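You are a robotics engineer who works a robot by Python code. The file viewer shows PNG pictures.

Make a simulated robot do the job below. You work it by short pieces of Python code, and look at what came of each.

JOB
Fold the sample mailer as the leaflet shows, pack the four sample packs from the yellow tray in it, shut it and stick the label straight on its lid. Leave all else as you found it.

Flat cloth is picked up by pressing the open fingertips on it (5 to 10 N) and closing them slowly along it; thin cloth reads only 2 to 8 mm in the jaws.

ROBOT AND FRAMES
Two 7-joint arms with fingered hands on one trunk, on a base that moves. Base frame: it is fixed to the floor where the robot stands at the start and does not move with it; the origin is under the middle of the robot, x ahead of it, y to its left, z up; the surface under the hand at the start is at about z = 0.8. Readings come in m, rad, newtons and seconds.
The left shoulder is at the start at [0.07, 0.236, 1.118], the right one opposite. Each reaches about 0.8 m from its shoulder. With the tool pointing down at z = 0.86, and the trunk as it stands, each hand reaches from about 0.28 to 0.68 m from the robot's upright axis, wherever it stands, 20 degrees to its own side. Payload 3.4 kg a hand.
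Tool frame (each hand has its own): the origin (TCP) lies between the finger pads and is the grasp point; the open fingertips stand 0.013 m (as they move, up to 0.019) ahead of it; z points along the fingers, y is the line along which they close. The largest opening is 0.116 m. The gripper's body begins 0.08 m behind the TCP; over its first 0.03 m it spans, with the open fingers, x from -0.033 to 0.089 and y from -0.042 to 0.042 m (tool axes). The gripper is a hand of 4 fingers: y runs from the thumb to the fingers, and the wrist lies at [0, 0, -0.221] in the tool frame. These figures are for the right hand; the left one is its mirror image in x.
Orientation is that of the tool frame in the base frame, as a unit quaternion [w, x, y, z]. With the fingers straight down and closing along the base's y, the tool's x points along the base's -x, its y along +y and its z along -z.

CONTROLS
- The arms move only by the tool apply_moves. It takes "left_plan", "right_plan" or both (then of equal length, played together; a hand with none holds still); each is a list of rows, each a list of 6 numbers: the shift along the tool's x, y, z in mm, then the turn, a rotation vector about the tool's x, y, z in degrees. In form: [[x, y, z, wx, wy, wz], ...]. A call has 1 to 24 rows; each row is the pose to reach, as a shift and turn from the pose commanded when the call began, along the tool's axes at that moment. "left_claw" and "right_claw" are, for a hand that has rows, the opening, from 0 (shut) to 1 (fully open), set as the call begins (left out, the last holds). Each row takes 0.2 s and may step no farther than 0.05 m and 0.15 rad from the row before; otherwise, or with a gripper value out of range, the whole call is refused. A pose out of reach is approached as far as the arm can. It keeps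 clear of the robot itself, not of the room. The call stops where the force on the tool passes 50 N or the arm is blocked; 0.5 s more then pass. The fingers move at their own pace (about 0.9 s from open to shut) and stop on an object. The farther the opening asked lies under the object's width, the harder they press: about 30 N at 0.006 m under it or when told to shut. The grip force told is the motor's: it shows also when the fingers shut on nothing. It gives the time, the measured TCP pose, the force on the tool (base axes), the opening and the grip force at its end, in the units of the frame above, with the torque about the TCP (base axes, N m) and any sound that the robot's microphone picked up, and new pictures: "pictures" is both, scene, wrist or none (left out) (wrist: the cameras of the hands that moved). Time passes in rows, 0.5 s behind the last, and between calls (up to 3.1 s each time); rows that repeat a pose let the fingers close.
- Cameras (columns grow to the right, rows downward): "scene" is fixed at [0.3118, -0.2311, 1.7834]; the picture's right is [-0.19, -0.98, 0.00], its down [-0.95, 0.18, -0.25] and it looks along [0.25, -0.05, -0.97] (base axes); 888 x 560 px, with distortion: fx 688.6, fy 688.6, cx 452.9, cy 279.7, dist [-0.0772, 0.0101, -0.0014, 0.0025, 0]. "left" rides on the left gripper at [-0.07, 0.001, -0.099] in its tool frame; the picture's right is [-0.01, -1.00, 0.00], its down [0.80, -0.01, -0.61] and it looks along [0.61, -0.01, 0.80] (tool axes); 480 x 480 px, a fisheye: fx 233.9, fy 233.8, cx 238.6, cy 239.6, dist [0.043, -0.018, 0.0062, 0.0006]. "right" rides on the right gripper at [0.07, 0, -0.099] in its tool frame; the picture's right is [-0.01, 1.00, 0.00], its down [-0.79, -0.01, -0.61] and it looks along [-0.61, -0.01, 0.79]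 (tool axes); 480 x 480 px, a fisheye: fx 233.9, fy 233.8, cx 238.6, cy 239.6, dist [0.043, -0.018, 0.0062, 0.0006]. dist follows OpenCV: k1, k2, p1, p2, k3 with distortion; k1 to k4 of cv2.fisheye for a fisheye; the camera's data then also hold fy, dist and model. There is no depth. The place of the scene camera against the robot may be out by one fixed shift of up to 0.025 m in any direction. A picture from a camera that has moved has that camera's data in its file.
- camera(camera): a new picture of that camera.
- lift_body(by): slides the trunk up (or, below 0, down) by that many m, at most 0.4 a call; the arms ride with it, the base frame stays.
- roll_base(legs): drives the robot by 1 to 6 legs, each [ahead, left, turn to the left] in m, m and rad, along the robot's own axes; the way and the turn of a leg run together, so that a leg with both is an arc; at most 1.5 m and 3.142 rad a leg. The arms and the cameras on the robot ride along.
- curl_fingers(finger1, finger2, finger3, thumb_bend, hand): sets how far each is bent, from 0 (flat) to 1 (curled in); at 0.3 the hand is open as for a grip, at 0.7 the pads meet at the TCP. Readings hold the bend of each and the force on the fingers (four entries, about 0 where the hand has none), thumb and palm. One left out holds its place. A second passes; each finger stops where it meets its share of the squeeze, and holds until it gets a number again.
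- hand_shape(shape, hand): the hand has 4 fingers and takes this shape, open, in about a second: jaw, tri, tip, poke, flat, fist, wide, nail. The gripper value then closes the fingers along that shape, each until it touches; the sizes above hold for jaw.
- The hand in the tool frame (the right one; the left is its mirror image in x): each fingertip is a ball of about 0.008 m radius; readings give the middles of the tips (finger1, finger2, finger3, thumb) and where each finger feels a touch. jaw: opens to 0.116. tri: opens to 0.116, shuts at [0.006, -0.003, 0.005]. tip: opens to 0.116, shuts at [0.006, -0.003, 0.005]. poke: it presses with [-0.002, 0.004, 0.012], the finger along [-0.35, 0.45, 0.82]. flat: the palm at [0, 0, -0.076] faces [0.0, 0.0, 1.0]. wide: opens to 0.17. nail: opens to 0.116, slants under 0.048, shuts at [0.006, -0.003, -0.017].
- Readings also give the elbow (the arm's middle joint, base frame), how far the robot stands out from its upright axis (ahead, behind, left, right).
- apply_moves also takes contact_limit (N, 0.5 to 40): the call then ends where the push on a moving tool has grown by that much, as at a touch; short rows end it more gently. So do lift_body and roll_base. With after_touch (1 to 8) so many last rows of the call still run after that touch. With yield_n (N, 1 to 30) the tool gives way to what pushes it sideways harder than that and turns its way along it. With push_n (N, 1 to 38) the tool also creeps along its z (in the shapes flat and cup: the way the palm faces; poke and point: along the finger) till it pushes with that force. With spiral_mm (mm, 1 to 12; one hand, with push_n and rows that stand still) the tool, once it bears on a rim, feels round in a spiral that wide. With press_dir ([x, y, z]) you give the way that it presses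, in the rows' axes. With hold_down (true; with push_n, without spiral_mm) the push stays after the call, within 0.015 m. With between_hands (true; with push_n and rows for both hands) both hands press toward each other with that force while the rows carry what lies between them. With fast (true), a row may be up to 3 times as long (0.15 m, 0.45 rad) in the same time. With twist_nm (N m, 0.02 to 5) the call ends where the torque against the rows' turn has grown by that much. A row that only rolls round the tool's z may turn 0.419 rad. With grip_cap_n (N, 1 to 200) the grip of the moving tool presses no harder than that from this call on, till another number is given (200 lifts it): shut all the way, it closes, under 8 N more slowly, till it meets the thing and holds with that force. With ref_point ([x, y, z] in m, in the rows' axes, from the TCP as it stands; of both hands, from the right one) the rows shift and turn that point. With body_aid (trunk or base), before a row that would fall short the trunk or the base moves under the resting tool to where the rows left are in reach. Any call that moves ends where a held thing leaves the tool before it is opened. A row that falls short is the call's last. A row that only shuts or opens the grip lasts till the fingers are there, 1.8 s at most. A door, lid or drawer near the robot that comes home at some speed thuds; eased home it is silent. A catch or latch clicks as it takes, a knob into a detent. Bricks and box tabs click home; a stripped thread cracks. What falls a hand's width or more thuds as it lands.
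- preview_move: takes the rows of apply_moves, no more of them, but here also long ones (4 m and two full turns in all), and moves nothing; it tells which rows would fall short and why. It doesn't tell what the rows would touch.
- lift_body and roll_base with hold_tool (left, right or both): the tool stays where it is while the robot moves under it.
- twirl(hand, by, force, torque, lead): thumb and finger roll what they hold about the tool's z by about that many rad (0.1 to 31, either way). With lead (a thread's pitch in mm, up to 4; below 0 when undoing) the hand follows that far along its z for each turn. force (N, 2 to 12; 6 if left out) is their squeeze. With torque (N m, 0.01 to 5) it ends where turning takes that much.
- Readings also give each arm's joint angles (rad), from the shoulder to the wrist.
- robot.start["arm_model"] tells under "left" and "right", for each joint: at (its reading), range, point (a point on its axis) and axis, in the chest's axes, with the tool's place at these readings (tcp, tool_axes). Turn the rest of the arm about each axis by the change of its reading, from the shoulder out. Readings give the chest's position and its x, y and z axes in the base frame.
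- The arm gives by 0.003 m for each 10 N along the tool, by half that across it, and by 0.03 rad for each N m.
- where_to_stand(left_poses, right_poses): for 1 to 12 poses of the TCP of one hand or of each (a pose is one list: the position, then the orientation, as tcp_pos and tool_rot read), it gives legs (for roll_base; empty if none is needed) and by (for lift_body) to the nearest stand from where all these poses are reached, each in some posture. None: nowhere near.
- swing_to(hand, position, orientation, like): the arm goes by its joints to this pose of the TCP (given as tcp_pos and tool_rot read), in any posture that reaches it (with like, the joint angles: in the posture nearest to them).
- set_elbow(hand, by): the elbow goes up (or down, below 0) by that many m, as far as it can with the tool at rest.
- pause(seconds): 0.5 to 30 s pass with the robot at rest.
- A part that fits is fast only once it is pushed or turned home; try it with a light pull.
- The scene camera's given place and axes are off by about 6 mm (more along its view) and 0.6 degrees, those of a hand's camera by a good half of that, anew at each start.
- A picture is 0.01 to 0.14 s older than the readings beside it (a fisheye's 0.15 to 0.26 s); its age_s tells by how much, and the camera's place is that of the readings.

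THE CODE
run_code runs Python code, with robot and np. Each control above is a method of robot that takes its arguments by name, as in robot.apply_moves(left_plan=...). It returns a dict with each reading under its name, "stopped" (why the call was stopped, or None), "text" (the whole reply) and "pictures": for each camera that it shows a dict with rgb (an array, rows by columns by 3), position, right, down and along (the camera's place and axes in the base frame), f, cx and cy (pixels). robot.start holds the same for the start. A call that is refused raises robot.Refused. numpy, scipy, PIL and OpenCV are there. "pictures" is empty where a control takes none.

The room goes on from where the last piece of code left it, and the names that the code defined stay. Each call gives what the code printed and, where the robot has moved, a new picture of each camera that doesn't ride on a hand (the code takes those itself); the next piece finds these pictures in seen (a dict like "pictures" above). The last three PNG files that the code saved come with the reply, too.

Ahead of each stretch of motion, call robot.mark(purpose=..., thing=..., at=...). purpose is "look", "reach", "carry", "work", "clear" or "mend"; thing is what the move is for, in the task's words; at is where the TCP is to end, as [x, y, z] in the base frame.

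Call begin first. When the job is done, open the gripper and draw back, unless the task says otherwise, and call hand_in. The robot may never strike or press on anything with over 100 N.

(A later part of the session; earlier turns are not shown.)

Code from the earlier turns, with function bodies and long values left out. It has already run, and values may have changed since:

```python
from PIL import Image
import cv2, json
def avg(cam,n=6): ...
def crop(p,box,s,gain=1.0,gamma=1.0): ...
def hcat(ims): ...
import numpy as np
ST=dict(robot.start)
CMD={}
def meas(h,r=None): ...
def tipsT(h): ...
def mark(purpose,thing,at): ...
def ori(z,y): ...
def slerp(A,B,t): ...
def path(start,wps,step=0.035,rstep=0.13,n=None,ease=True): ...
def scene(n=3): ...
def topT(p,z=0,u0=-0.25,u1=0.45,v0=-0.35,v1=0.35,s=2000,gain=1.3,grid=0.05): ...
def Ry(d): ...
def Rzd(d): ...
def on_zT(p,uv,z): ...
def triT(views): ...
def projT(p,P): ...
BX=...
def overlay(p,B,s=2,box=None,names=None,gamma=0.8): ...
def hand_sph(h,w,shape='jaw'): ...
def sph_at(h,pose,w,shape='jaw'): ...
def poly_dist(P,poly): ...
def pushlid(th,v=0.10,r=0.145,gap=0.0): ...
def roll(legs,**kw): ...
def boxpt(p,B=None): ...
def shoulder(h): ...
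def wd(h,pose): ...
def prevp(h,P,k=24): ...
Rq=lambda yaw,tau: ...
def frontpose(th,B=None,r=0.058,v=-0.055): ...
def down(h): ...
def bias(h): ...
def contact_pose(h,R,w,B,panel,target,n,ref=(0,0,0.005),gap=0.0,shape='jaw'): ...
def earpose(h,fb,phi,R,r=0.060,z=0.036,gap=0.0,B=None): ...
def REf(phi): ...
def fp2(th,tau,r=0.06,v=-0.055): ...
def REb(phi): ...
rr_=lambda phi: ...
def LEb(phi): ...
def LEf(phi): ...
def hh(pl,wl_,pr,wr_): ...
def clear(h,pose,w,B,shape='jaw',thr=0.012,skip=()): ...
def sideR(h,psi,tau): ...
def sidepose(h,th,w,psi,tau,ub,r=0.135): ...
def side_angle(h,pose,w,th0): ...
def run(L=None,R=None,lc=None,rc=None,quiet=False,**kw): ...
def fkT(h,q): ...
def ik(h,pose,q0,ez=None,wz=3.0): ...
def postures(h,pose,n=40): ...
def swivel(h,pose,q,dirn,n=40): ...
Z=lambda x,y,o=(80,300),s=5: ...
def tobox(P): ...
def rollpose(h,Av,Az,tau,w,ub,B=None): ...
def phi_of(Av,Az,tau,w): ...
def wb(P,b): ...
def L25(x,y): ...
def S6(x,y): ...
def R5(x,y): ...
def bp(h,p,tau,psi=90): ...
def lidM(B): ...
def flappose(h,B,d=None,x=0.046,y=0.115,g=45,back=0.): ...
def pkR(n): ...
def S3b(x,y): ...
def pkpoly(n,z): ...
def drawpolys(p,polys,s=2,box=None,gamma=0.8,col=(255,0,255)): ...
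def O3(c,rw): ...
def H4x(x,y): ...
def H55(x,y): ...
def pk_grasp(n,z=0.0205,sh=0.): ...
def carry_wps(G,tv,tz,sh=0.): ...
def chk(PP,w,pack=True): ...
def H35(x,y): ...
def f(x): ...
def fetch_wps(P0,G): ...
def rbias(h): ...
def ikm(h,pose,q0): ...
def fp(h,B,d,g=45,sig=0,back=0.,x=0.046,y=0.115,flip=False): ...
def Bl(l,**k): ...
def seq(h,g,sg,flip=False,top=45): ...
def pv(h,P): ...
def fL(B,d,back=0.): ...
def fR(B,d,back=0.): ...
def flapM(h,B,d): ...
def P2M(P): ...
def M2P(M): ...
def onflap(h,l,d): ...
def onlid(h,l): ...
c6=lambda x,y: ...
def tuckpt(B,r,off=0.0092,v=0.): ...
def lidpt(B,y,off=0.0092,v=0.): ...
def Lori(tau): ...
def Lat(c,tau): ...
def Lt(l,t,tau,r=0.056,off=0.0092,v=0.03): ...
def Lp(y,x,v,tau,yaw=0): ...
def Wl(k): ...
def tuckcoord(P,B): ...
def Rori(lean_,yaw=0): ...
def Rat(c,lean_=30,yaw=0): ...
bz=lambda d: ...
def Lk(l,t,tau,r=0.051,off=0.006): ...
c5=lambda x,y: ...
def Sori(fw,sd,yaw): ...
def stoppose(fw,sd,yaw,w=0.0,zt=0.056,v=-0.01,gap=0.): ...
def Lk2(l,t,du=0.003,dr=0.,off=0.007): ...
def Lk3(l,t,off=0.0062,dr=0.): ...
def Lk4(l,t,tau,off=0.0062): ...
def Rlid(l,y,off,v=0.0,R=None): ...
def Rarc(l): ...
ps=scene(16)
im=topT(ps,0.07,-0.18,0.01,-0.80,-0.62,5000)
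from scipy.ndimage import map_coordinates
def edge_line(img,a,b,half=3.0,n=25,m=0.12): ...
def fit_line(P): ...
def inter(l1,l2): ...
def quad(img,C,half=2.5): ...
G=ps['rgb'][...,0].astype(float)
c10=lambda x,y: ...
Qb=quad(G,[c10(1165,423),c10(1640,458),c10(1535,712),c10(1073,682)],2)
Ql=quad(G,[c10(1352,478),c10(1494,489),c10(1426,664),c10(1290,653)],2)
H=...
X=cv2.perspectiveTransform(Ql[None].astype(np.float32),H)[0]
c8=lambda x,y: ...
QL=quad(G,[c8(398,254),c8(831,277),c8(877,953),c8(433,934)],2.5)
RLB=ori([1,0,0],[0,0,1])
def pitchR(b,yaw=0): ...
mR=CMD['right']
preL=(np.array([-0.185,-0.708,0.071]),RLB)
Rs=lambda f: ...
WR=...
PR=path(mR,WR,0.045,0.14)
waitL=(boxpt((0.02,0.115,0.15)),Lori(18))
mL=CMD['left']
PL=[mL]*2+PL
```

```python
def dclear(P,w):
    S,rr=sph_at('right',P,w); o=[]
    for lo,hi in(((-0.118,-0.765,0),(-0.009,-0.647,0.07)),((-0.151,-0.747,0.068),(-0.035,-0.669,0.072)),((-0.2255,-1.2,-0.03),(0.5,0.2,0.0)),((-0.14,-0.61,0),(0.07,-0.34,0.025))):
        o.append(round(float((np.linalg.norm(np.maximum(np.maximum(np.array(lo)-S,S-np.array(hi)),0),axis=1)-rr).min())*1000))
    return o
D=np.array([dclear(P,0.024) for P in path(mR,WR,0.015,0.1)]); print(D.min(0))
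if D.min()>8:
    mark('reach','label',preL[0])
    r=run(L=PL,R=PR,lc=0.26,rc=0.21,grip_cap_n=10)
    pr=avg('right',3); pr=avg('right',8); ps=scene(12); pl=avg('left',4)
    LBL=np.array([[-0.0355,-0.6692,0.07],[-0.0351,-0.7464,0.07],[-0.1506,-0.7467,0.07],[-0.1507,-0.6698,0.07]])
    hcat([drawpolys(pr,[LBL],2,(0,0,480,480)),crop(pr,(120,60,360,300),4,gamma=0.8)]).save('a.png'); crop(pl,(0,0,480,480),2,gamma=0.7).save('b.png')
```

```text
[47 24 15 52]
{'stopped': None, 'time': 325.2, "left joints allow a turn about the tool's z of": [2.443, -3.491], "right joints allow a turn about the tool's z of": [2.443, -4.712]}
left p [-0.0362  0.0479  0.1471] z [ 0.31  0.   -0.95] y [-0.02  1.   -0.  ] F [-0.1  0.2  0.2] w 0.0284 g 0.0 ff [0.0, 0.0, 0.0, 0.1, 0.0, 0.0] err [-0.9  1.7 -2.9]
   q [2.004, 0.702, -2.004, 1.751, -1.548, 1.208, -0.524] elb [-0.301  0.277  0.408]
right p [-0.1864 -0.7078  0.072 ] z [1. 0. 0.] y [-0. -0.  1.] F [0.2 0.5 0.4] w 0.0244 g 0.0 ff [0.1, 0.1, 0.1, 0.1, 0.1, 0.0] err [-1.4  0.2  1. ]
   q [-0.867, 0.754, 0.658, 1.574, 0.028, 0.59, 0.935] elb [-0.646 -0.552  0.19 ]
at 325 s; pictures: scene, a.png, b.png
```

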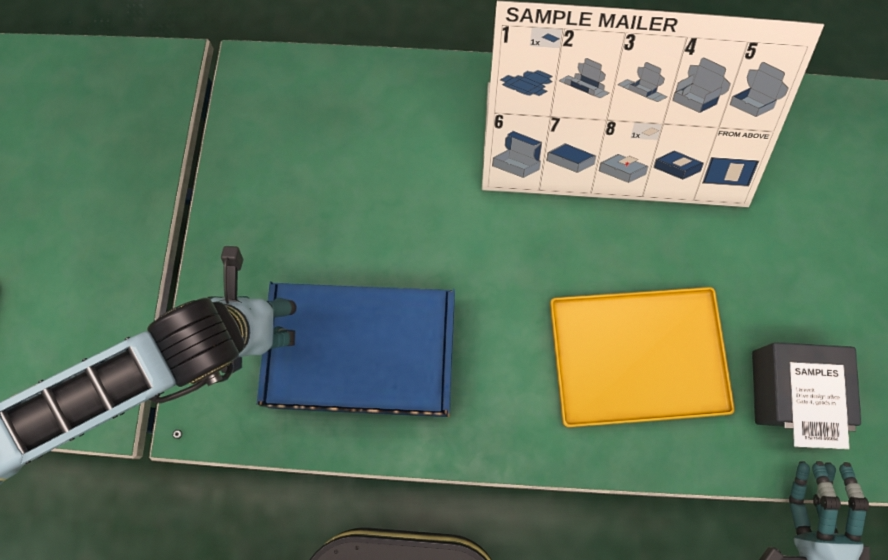

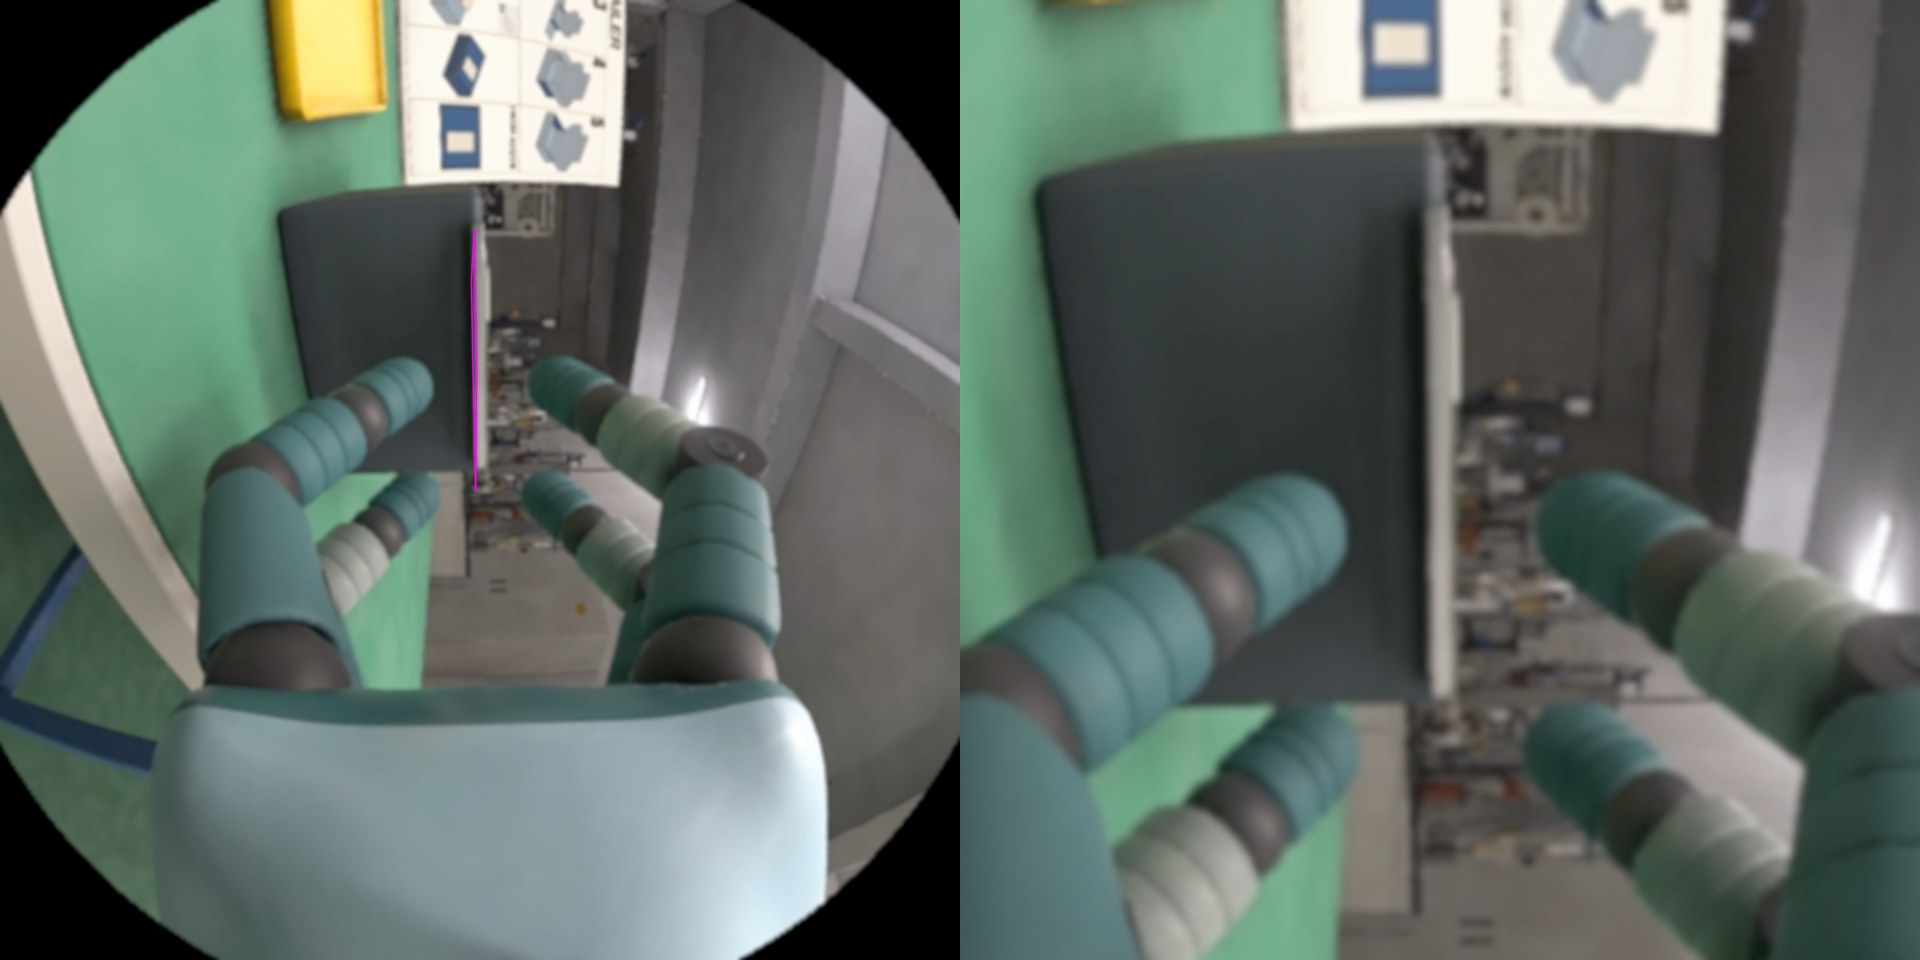

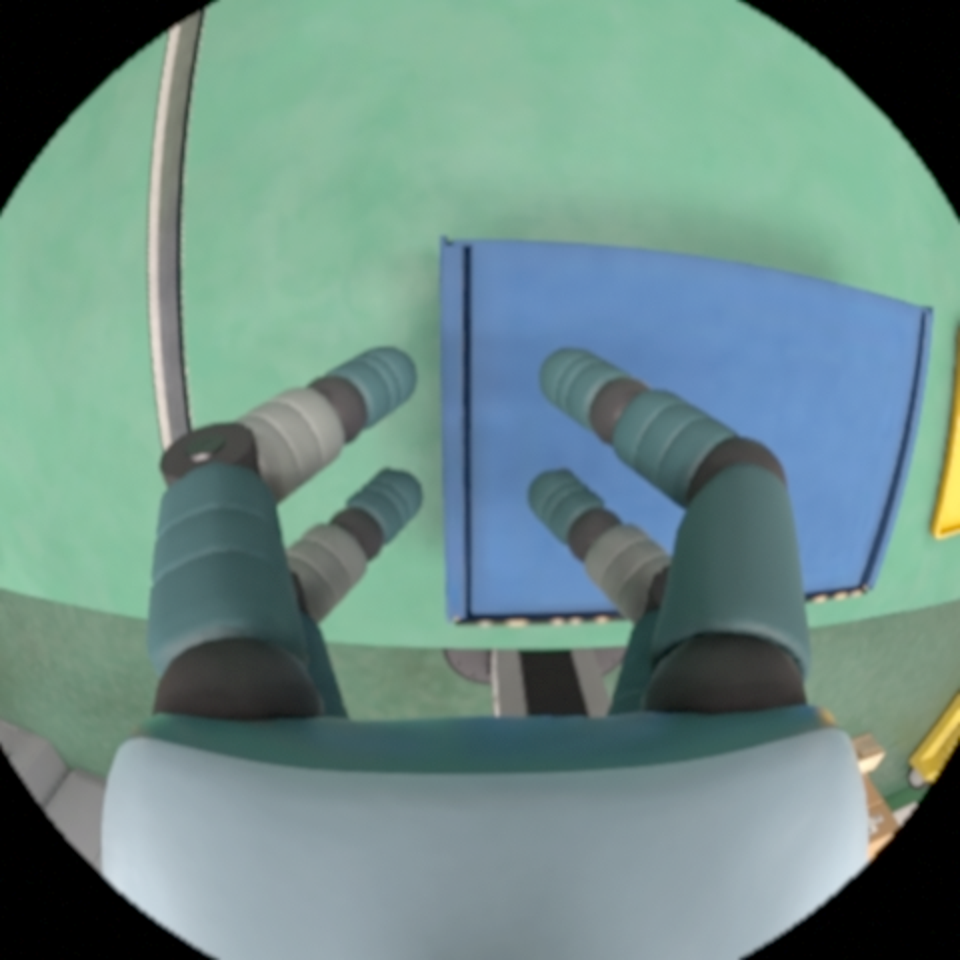

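```python
pr=avg('right',24)
hcat([crop(pr,(220,85,265,175),11,gamma=0.8),crop(pr,(220,170,265,260),11,gamma=0.8),crop(ps,(775,410,875,510),9.9,gamma=0.7)]).save('a.png')
for z in (0.07,0.073,0.076):
    Y=np.vstack([on_zT(ps,q,z) for q in QL]); print(z,projT(pr,Y).round(1).tolist())
print(projT(pr,tipsT('right')).round(1),tipsT('right').round(4),(projT(ps,tipsT('right'))-[775,410])*9.9+[990,0]+5)
```

```text
0.07 [[236.8, 113.9], [237.9, 181.8], [237.3, 245.2], [235.2, 139.4]]
0.073 [[239.7, 112.5], [240.5, 180.6], [241.4, 243.5], [240.4, 137.0]]
0.076 [[242.7, 111.2], [243.1, 179.4], [245.5, 241.7], [245.7, 134.5]]
[[279.4 194.3]
 [273.3 251.7]
 [204.8 251.6]
 [197.5 195. ]] [[-0.182  -0.6897  0.0918]
 [-0.1814 -0.7271  0.0915]
 [-0.1814 -0.7265  0.0514]
 [-0.181  -0.69    0.0513]] [[1416.8187  604.6813]
 [1687.4459  612.3694]
 [1527.4111  610.4199]
 [1271.4211  595.6741]]
at 325 s; pictures: a.png
```

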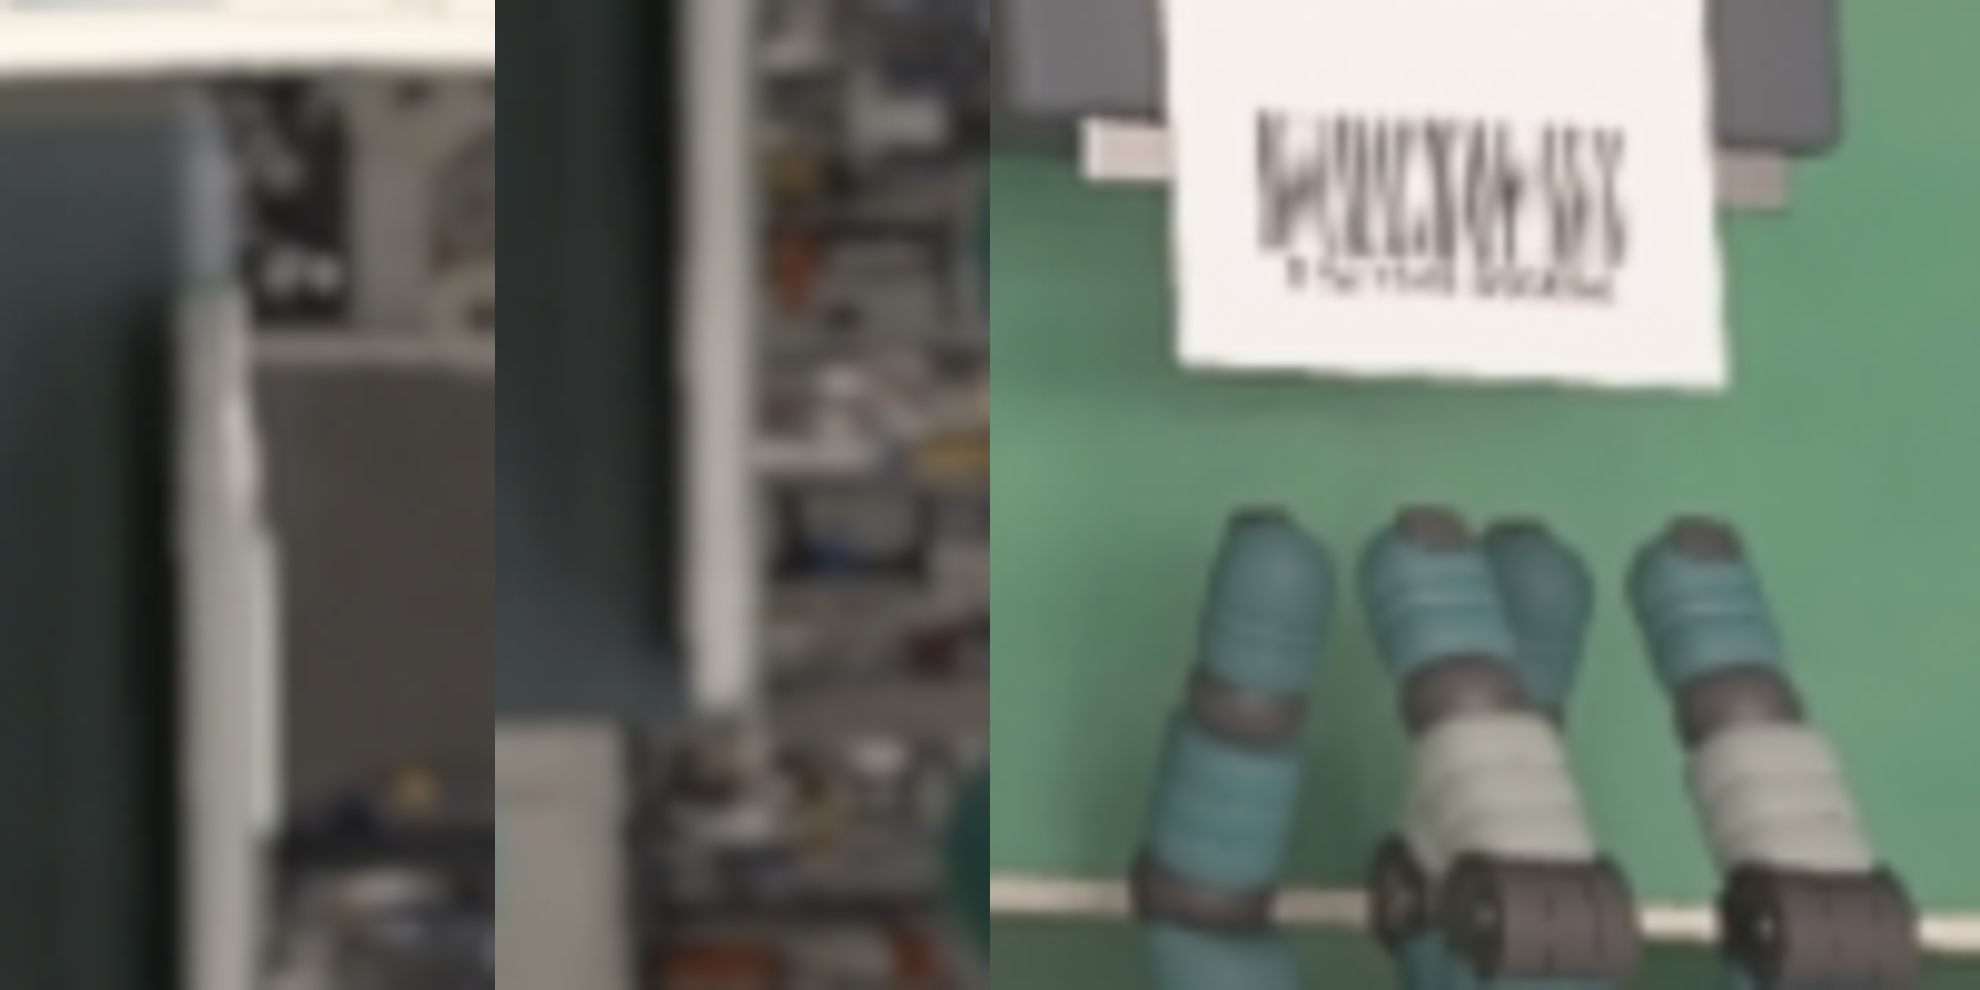

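```python
CMD['right']=meas('right')
PG=(np.array([-0.1465,-0.7055,0.0742]),RLB)
mark('reach','label',PG[0])
r=run(R=[(np.array([-0.172,-0.7065,0.0735]),RLB),(np.array([-0.155,-0.7055,0.0742]),RLB),PG],rc=0.13)
pr=avg('right',3); pr=avg('right',12); ps=scene(8)
hcat([crop(pr,(150,60,330,320),3.8,gamma=0.8),crop(ps,(775,390,875,490),9.9,gamma=0.7)]).save('a.png')
print(tipsT('right').round(4))
```

```text
{'stopped': None, 'time': 326.4, "right joints allow a turn about the tool's z of": [2.618, -4.712]}
right p [-0.1447 -0.7052  0.0726] z [ 1.  0. -0.] y [0. 0. 1.] F [-0.3  0.7 -0.3] w 0.0144 g 0.1 ff [0.1, 0.0, 0.1, 0.1, 0.0, 0.1] err [ 1.8  0.3 -1.6]
   q [-0.731, 0.822, 0.56, 1.524, 0.031, 0.525, 0.925] elb [-0.614 -0.562  0.177]
[[-0.1407 -0.6857  0.0859]
 [-0.1406 -0.7237  0.0848]
 [-0.1403 -0.7241  0.0605]
 [-0.1404 -0.6868  0.0574]]
at 326 s; pictures: scene, a.png
```

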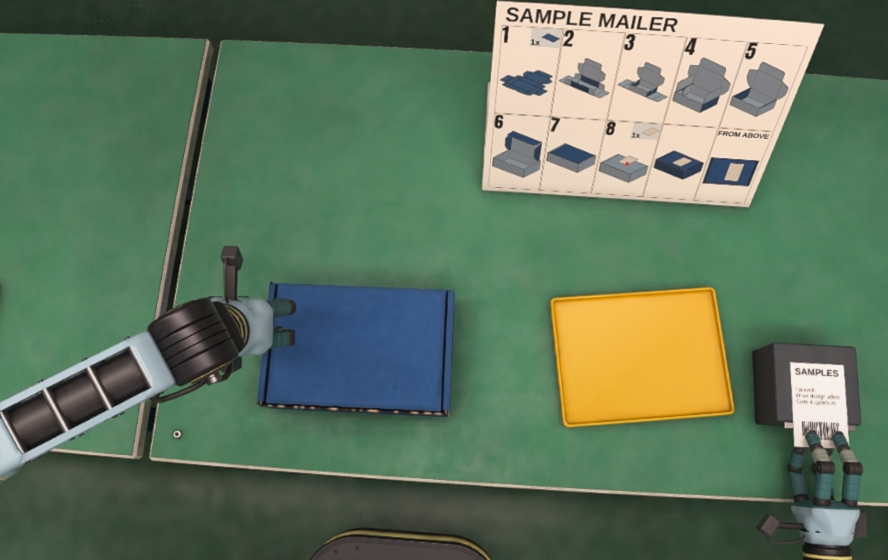

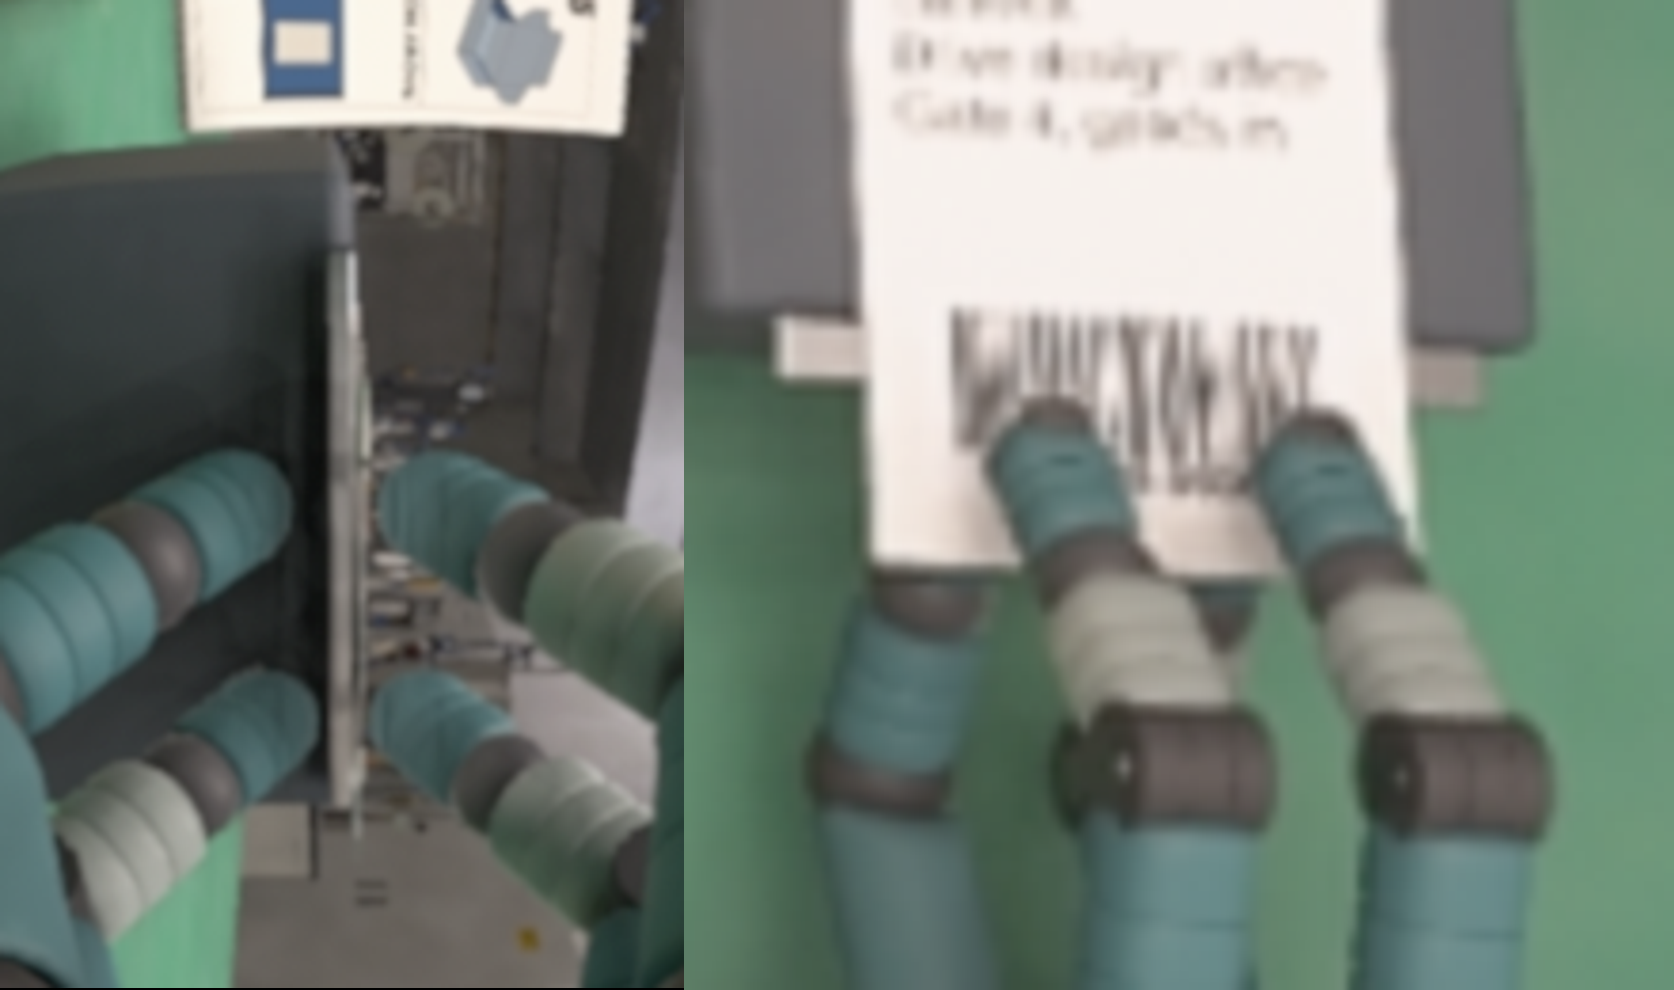

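```python
p0,R0=CMD['right']; P1=(p0+[-0.001,0,0.0018],R0)
r=run(R=[P1]*5,rc=0,grip_cap_n=12); print(ST.get('right_touch'))
pr=avg('right',3); pr=avg('right',8); ps=scene(8)
hcat([crop(pr,(150,60,330,320),3.8,gamma=0.8),crop(ps,(765,350,885,490),7,gamma=0.7)]).save('a.png')
```

```text
{'stopped': None, 'time': 327.8, "right joints allow a turn about the tool's z of": [2.618, -4.712]}
right p [-0.1443 -0.7057  0.0732] z [ 1.  0. -0.] y [0. 0. 1.] F [ 2.3 -0.3  0.9] w 0.0001 g 11.7 ff [9.7, 10.5, 9.8, 0.1, 8.9, 0.0] err [ 3.2 -0.2 -2.8]
   q [-0.737, 0.822, 0.567, 1.529, 0.031, 0.524, 0.927] elb [-0.617 -0.562  0.178]
[[0.0192, 0.0011, 0.0036], [-0.0187, 0.0006, 0.0038], [-0.0189, 0.0, 0.0049], [0.0185, -0.0001, 0.0024]]
at 328 s; pictures: scene, a.png
```

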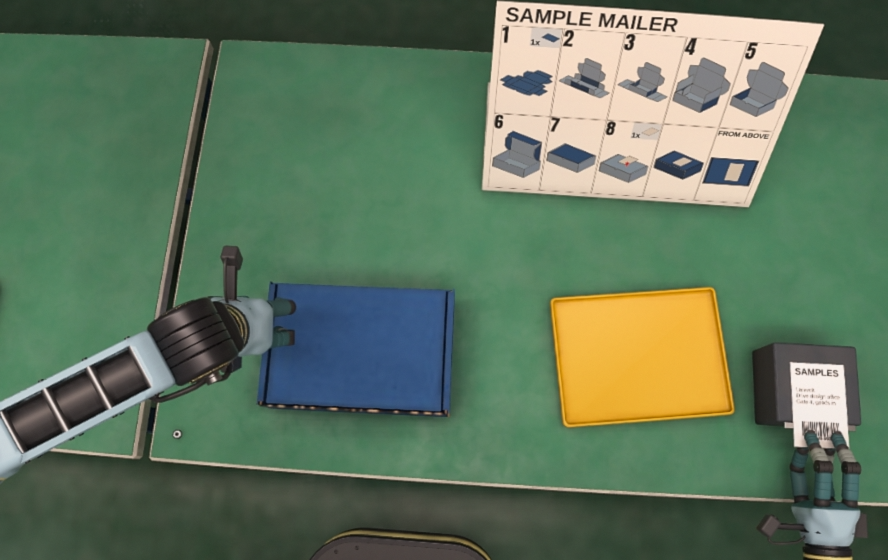

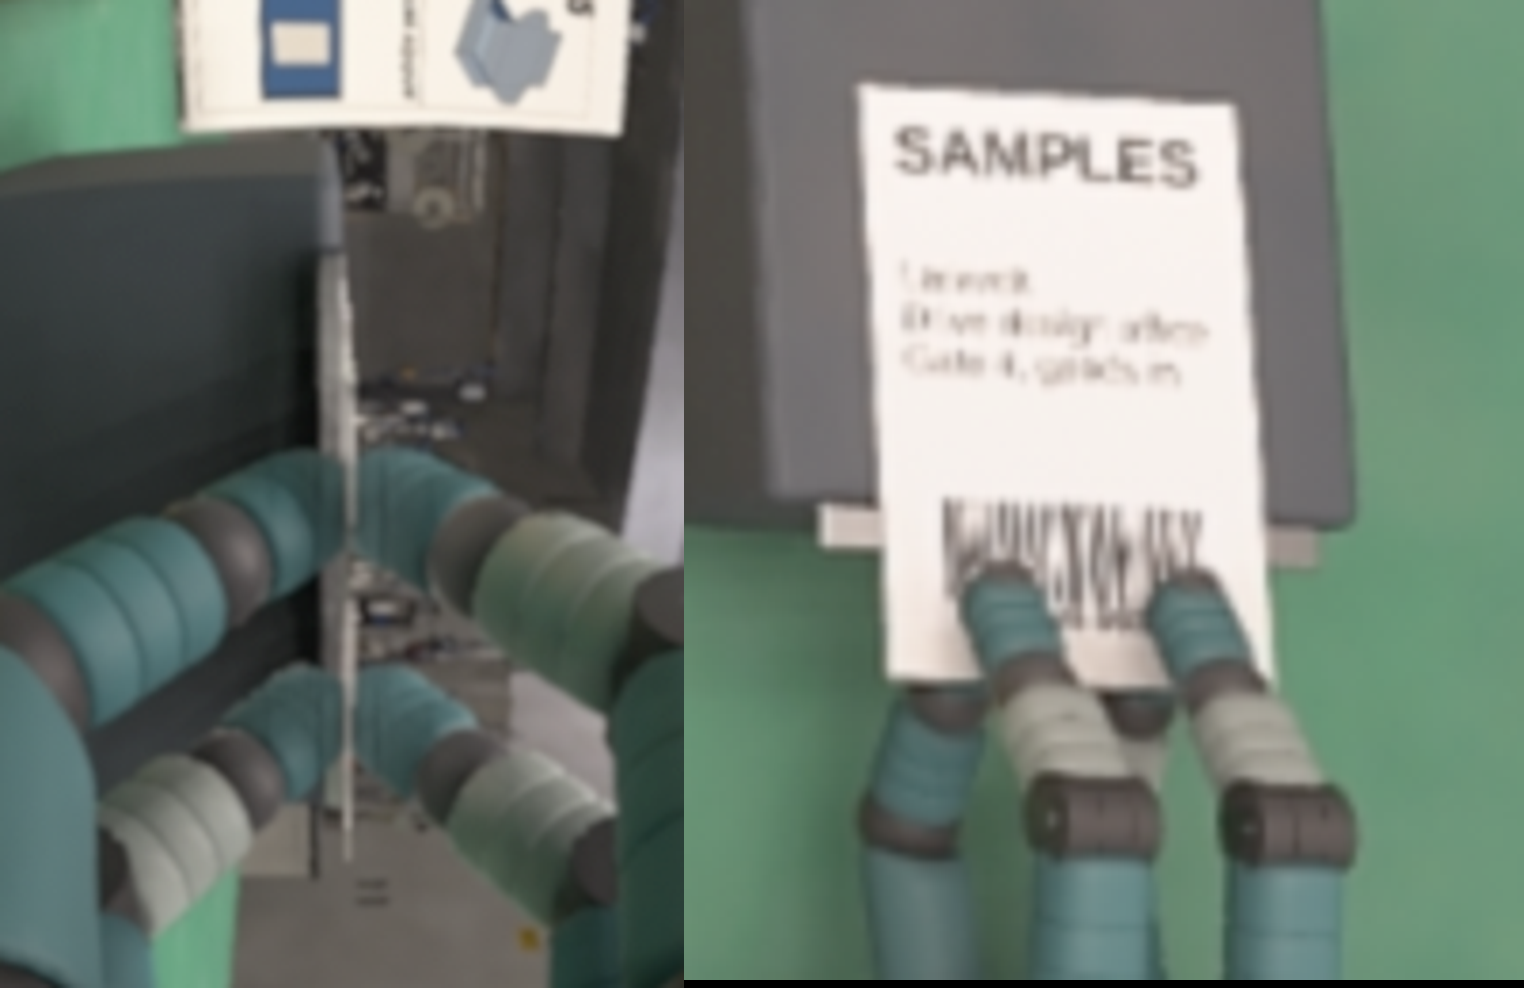

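```python
p0,R0=CMD['right']
mark('work','label',p0+[-0.03,0,0.015])
r=run(R=[(p0+d,R0) for d in np.array([[-0.003,0,0.001],[-0.007,0,0.0025],[-0.012,0,0.005],[-0.017,0,0.009],[-0.022,0,0.014]])],contact_limit=8); print(r.get('heard'))
pr=avg('right',3); pr=avg('right',8); ps=scene(8)
hcat([crop(pr,(150,40,330,320),3.5,gamma=0.8),crop(ps,(745,330,888,490),6,gamma=0.7)]).save('a.png')
```

```text
{'stopped': None, 'time': 329.5, "right joints allow a turn about the tool's z of": [2.443, -4.712]}
right p [-0.1675 -0.7076  0.0878] z [ 1.  0. -0.] y [0. 0. 1.] F [-0.5  0.2  0.1] w 0.0001 g 12.2 ff [9.7, 10.4, 10.4, 0.0, 9.6, 0.0] err [ 2.  -2.1 -2.2]
   q [-0.859, 0.798, 0.668, 1.604, 0.033, 0.529, 0.956] elb [-0.64  -0.558  0.193]
None
at 329 s; pictures: scene, a.png
```

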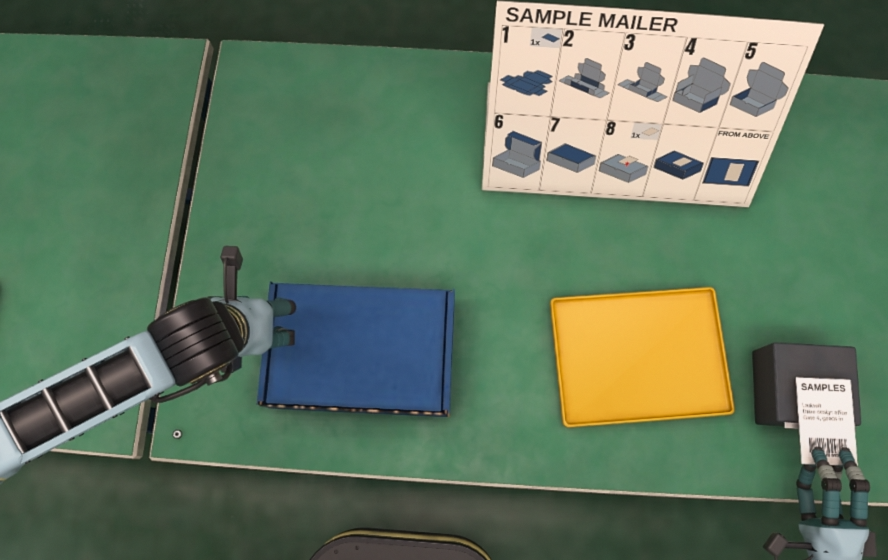

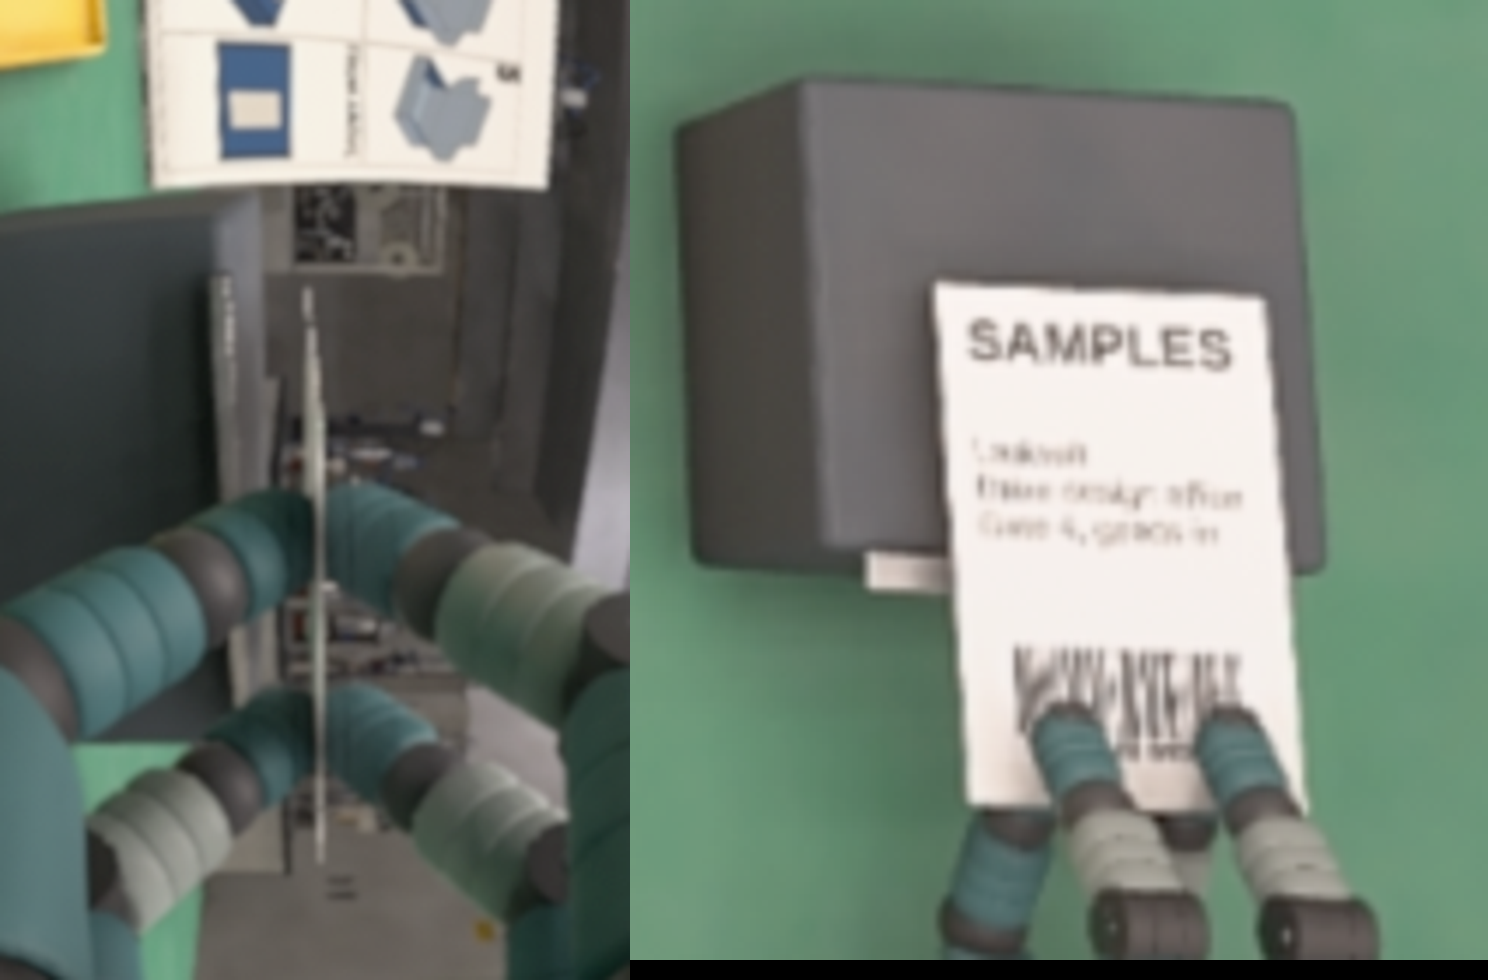

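```python
CMD['right']=meas('right'); mR=CMD['right']
G=ps['rgb'][...,0].astype(float)
c6b=lambda x,y:[745+(x-630)/6-0.5,330+y/6-0.5]
Q=quad(G,[c6b(933,281),c6b(1264,297),c6b(1306,812),c6b(968,803)],2.5)
Y=np.vstack([on_zT(ps,q,mR[0][2]+0.0005) for q in Q]); print(((Y-mR[0])@mR[1]).round(4))
# box outline from the scene picture
ps2=ps; Gg=ps['rgb'][...,1].astype(float)
def on_line(pts,z): X=np.vstack([on_zT(ps,q,z) for q in pts]); return X
eb=on_line(edge_line(Gg,(285,283.5),(445,290),2.5,40,0.05),0.081); er=on_line(edge_line(Gg,(454,295),(449.5,410),2.5,40,0.05),0.081)
el=on_line(edge_line(Gg,(263,355),(258,402),2.5,20,0.05),0.081)
pb=np.polyfit(eb[:,1],eb[:,0],1); prr=np.polyfit(er[:,0],er[:,1],1); pll=np.polyfit(el[:,0],el[:,1],1)
print('back',np.degrees(-np.arctan(pb[0])),np.polyval(pb,-0.069),'right',np.degrees(np.arctan(prr[0])),np.polyval(prr,-0.053),'left',np.degrees(np.arctan(pll[0])),np.polyval(pll,-0.053-0.04))
overlay(ps,BX,6,(240,265,480,430),gamma=0.6,names=('lid','front','s1L','s1R')).save('a.png')
def labpose(b,far,a=None,Lf=0.105):
    R=pitchR(b,BX['a'] if a is None else a); return (np.array(far)-R[:,2]*Lf,R)
for b in (14,16,18,20,22):
    P=labpose(b,boxpt((0.057,-0.02,0.0808))); print(b,tobox(P[0]).round(4),clear('right',P,0,BX,thr=0.02,skip=('efL','efR','tuck')),clear('right',P,0.008,BX,thr=0.02,skip=('efL','efR','tuck')))
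```

```text
[[ 0.0401  0.0009  0.1084]
 [-0.0371  0.0007  0.1097]
 [-0.039   0.0004 -0.0068]
 [ 0.038   0.0006 -0.0057]]
back 1.5274541803265949 0.03208210418900134 right 1.0977578119633342 -0.1996234935848603 left 1.4418136438219926 0.0592477716663291
14 [-0.0449 -0.02    0.1062] {'front': (-11, 34), 'lid': (-5, 34)} {'front': (-10, 34), 'lid': (-6, 13)}
16 [-0.0439 -0.02    0.1097] {'front': (-7, 14), 'lid': (-2, 14)} {'front': (-9, 14), 'lid': (-2, 14)}
18 [-0.0429 -0.02    0.1132] {'front': (-3, 34), 'lid': (2, 14)} {'front': (-5, 34), 'lid': (1, 14)}
20 [-0.0417 -0.02    0.1167] {'front': (2, 14), 'lid': (7, 14)} {'front': (0, 34), 'lid': (5, 14)}
22 [-0.0404 -0.02    0.1201] {'front': (7, 14), 'lid': (11, 14)} {'front': (5, 34), 'lid': (10, 34)}
at 329 s; pictures: a.png
```

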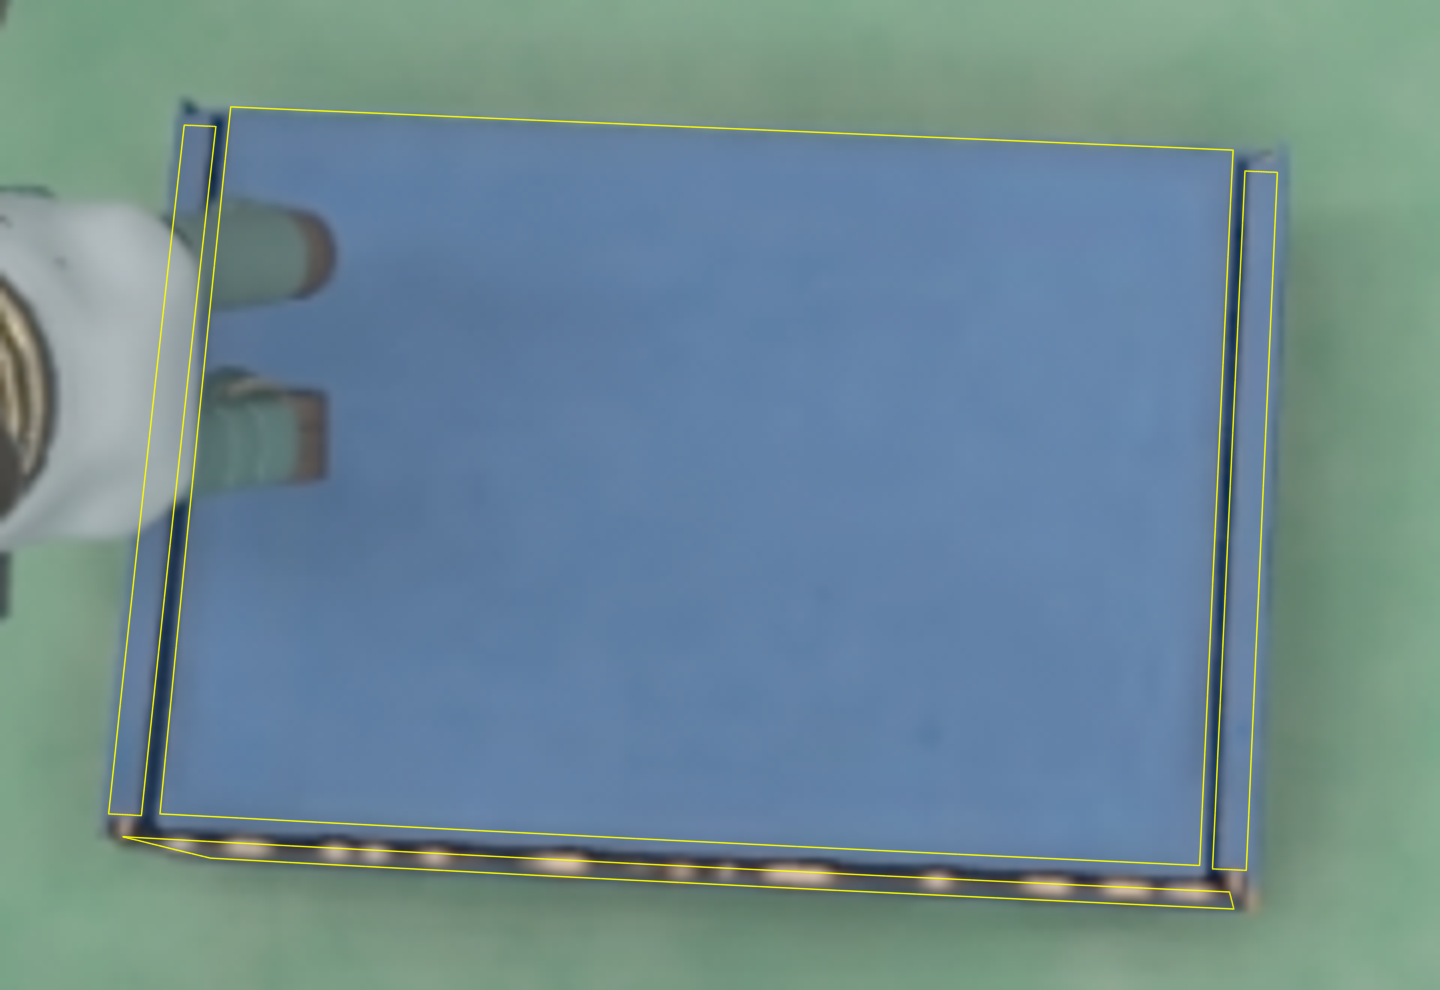

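```python
BX.update(a=1.35,u=-0.0527,v=-0.0695)
FAR=boxpt((0.057,-0.0197,0.0808))
def labpose(b,far,a,Lf=0.107,dx=0.0015):
    R=pitchR(b,a); return (np.array(far)-R[:,2]*Lf-R[:,0]*dx,R)
HOV=labpose(22,FAR+[0,0,0.012],0.5)
WC=[(np.array([-0.155,-0.66,0.115]),pitchR(2)),(np.array([-0.085,-0.48,0.135]),pitchR(7)),(np.array([-0.06,-0.33,0.14]),pitchR(13)),(np.array([-0.085,-0.17,0.145]),pitchR(20,0.5)),HOV]
PC=path(mR,WC,0.045,0.14); print(len(PC),[wd('right',P) for P in PC])
def labpts(P): return P[0]+np.array([[a,0,b] for a in(-.038,0,.038) for b in(-.007,.05,.107)])@P[1].T
print([round(float(labpts(P)[:,2].min()),3) for P in PC],min(hh(meas('left'),0.03,P,0) for P in PC),[clear('right',P,0,BX) for P in PC],np.array([dclear(P,0) for P in PC]).min(0))
t=pv('right',PC+[labpose(22,FAR,0.5),(HOV[0]+[-0.05,0,0.01],HOV[1])]); print(t[:300])
if t.startswith('every row'):
    mark('carry','label',HOV[0])
    r=run(R=PC)
    pr=avg('right',3); pr=avg('right',8); ps=scene(16); pl=avg('left',8)
    hcat([crop(pr,(0,0,480,480),2,gamma=0.8),crop(pl,(0,0,480,480),2,gamma=0.8)]).save('a.png'); crop(ps,(240,265,480,450),6,gamma=0.7).save('b.png')
```

```text
16 [0.424, 0.387, 0.36, 0.335, 0.316, 0.301, 0.287, 0.278, 0.276, 0.278, 0.278, 0.284, 0.297, 0.318, 0.345, 0.356]
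[0.098, 0.112, 0.114, 0.117, 0.119, 0.121, 0.121, 0.119, 0.117, 0.115, 0.113, 0.111, 0.109, 0.104, 0.096, 0.093] 0.061 [{}, {}, {}, {}, {}, {}, {}, {}, {}, {}, {}, {}, {}, {}, {}, {}] [37 12 53 57]
every row is in reach
right fingertips at the last pose, as now bent (base frame): [[0.405, -0.112, 0.95], [0.395, -0.148, 0.95], [0.391, -0.147, 0.939], [0.399, -0.111, 0.94]]
{'stopped': None, 'time': 333.8, "right joints allow a turn about the tool's z of": [0.175, -5.585]}
right p [-0.094  -0.0894  0.1345] z [ 0.93  0.01 -0.37] y [0.37 0.01 0.93] F [-0.4  0.2  0.5] w 0.0002 g 12.4 ff [8.7, 10.7, 10.7, 0.0, 8.7, 0.1] err [0.4 0.8 1.6]
   q [0.171, -0.087, -0.915, 2.039, -0.789, -1.363, 0.737] elb [-0.453 -0.306  0.062]
at 334 s; pictures: scene, a.png, b.png
```

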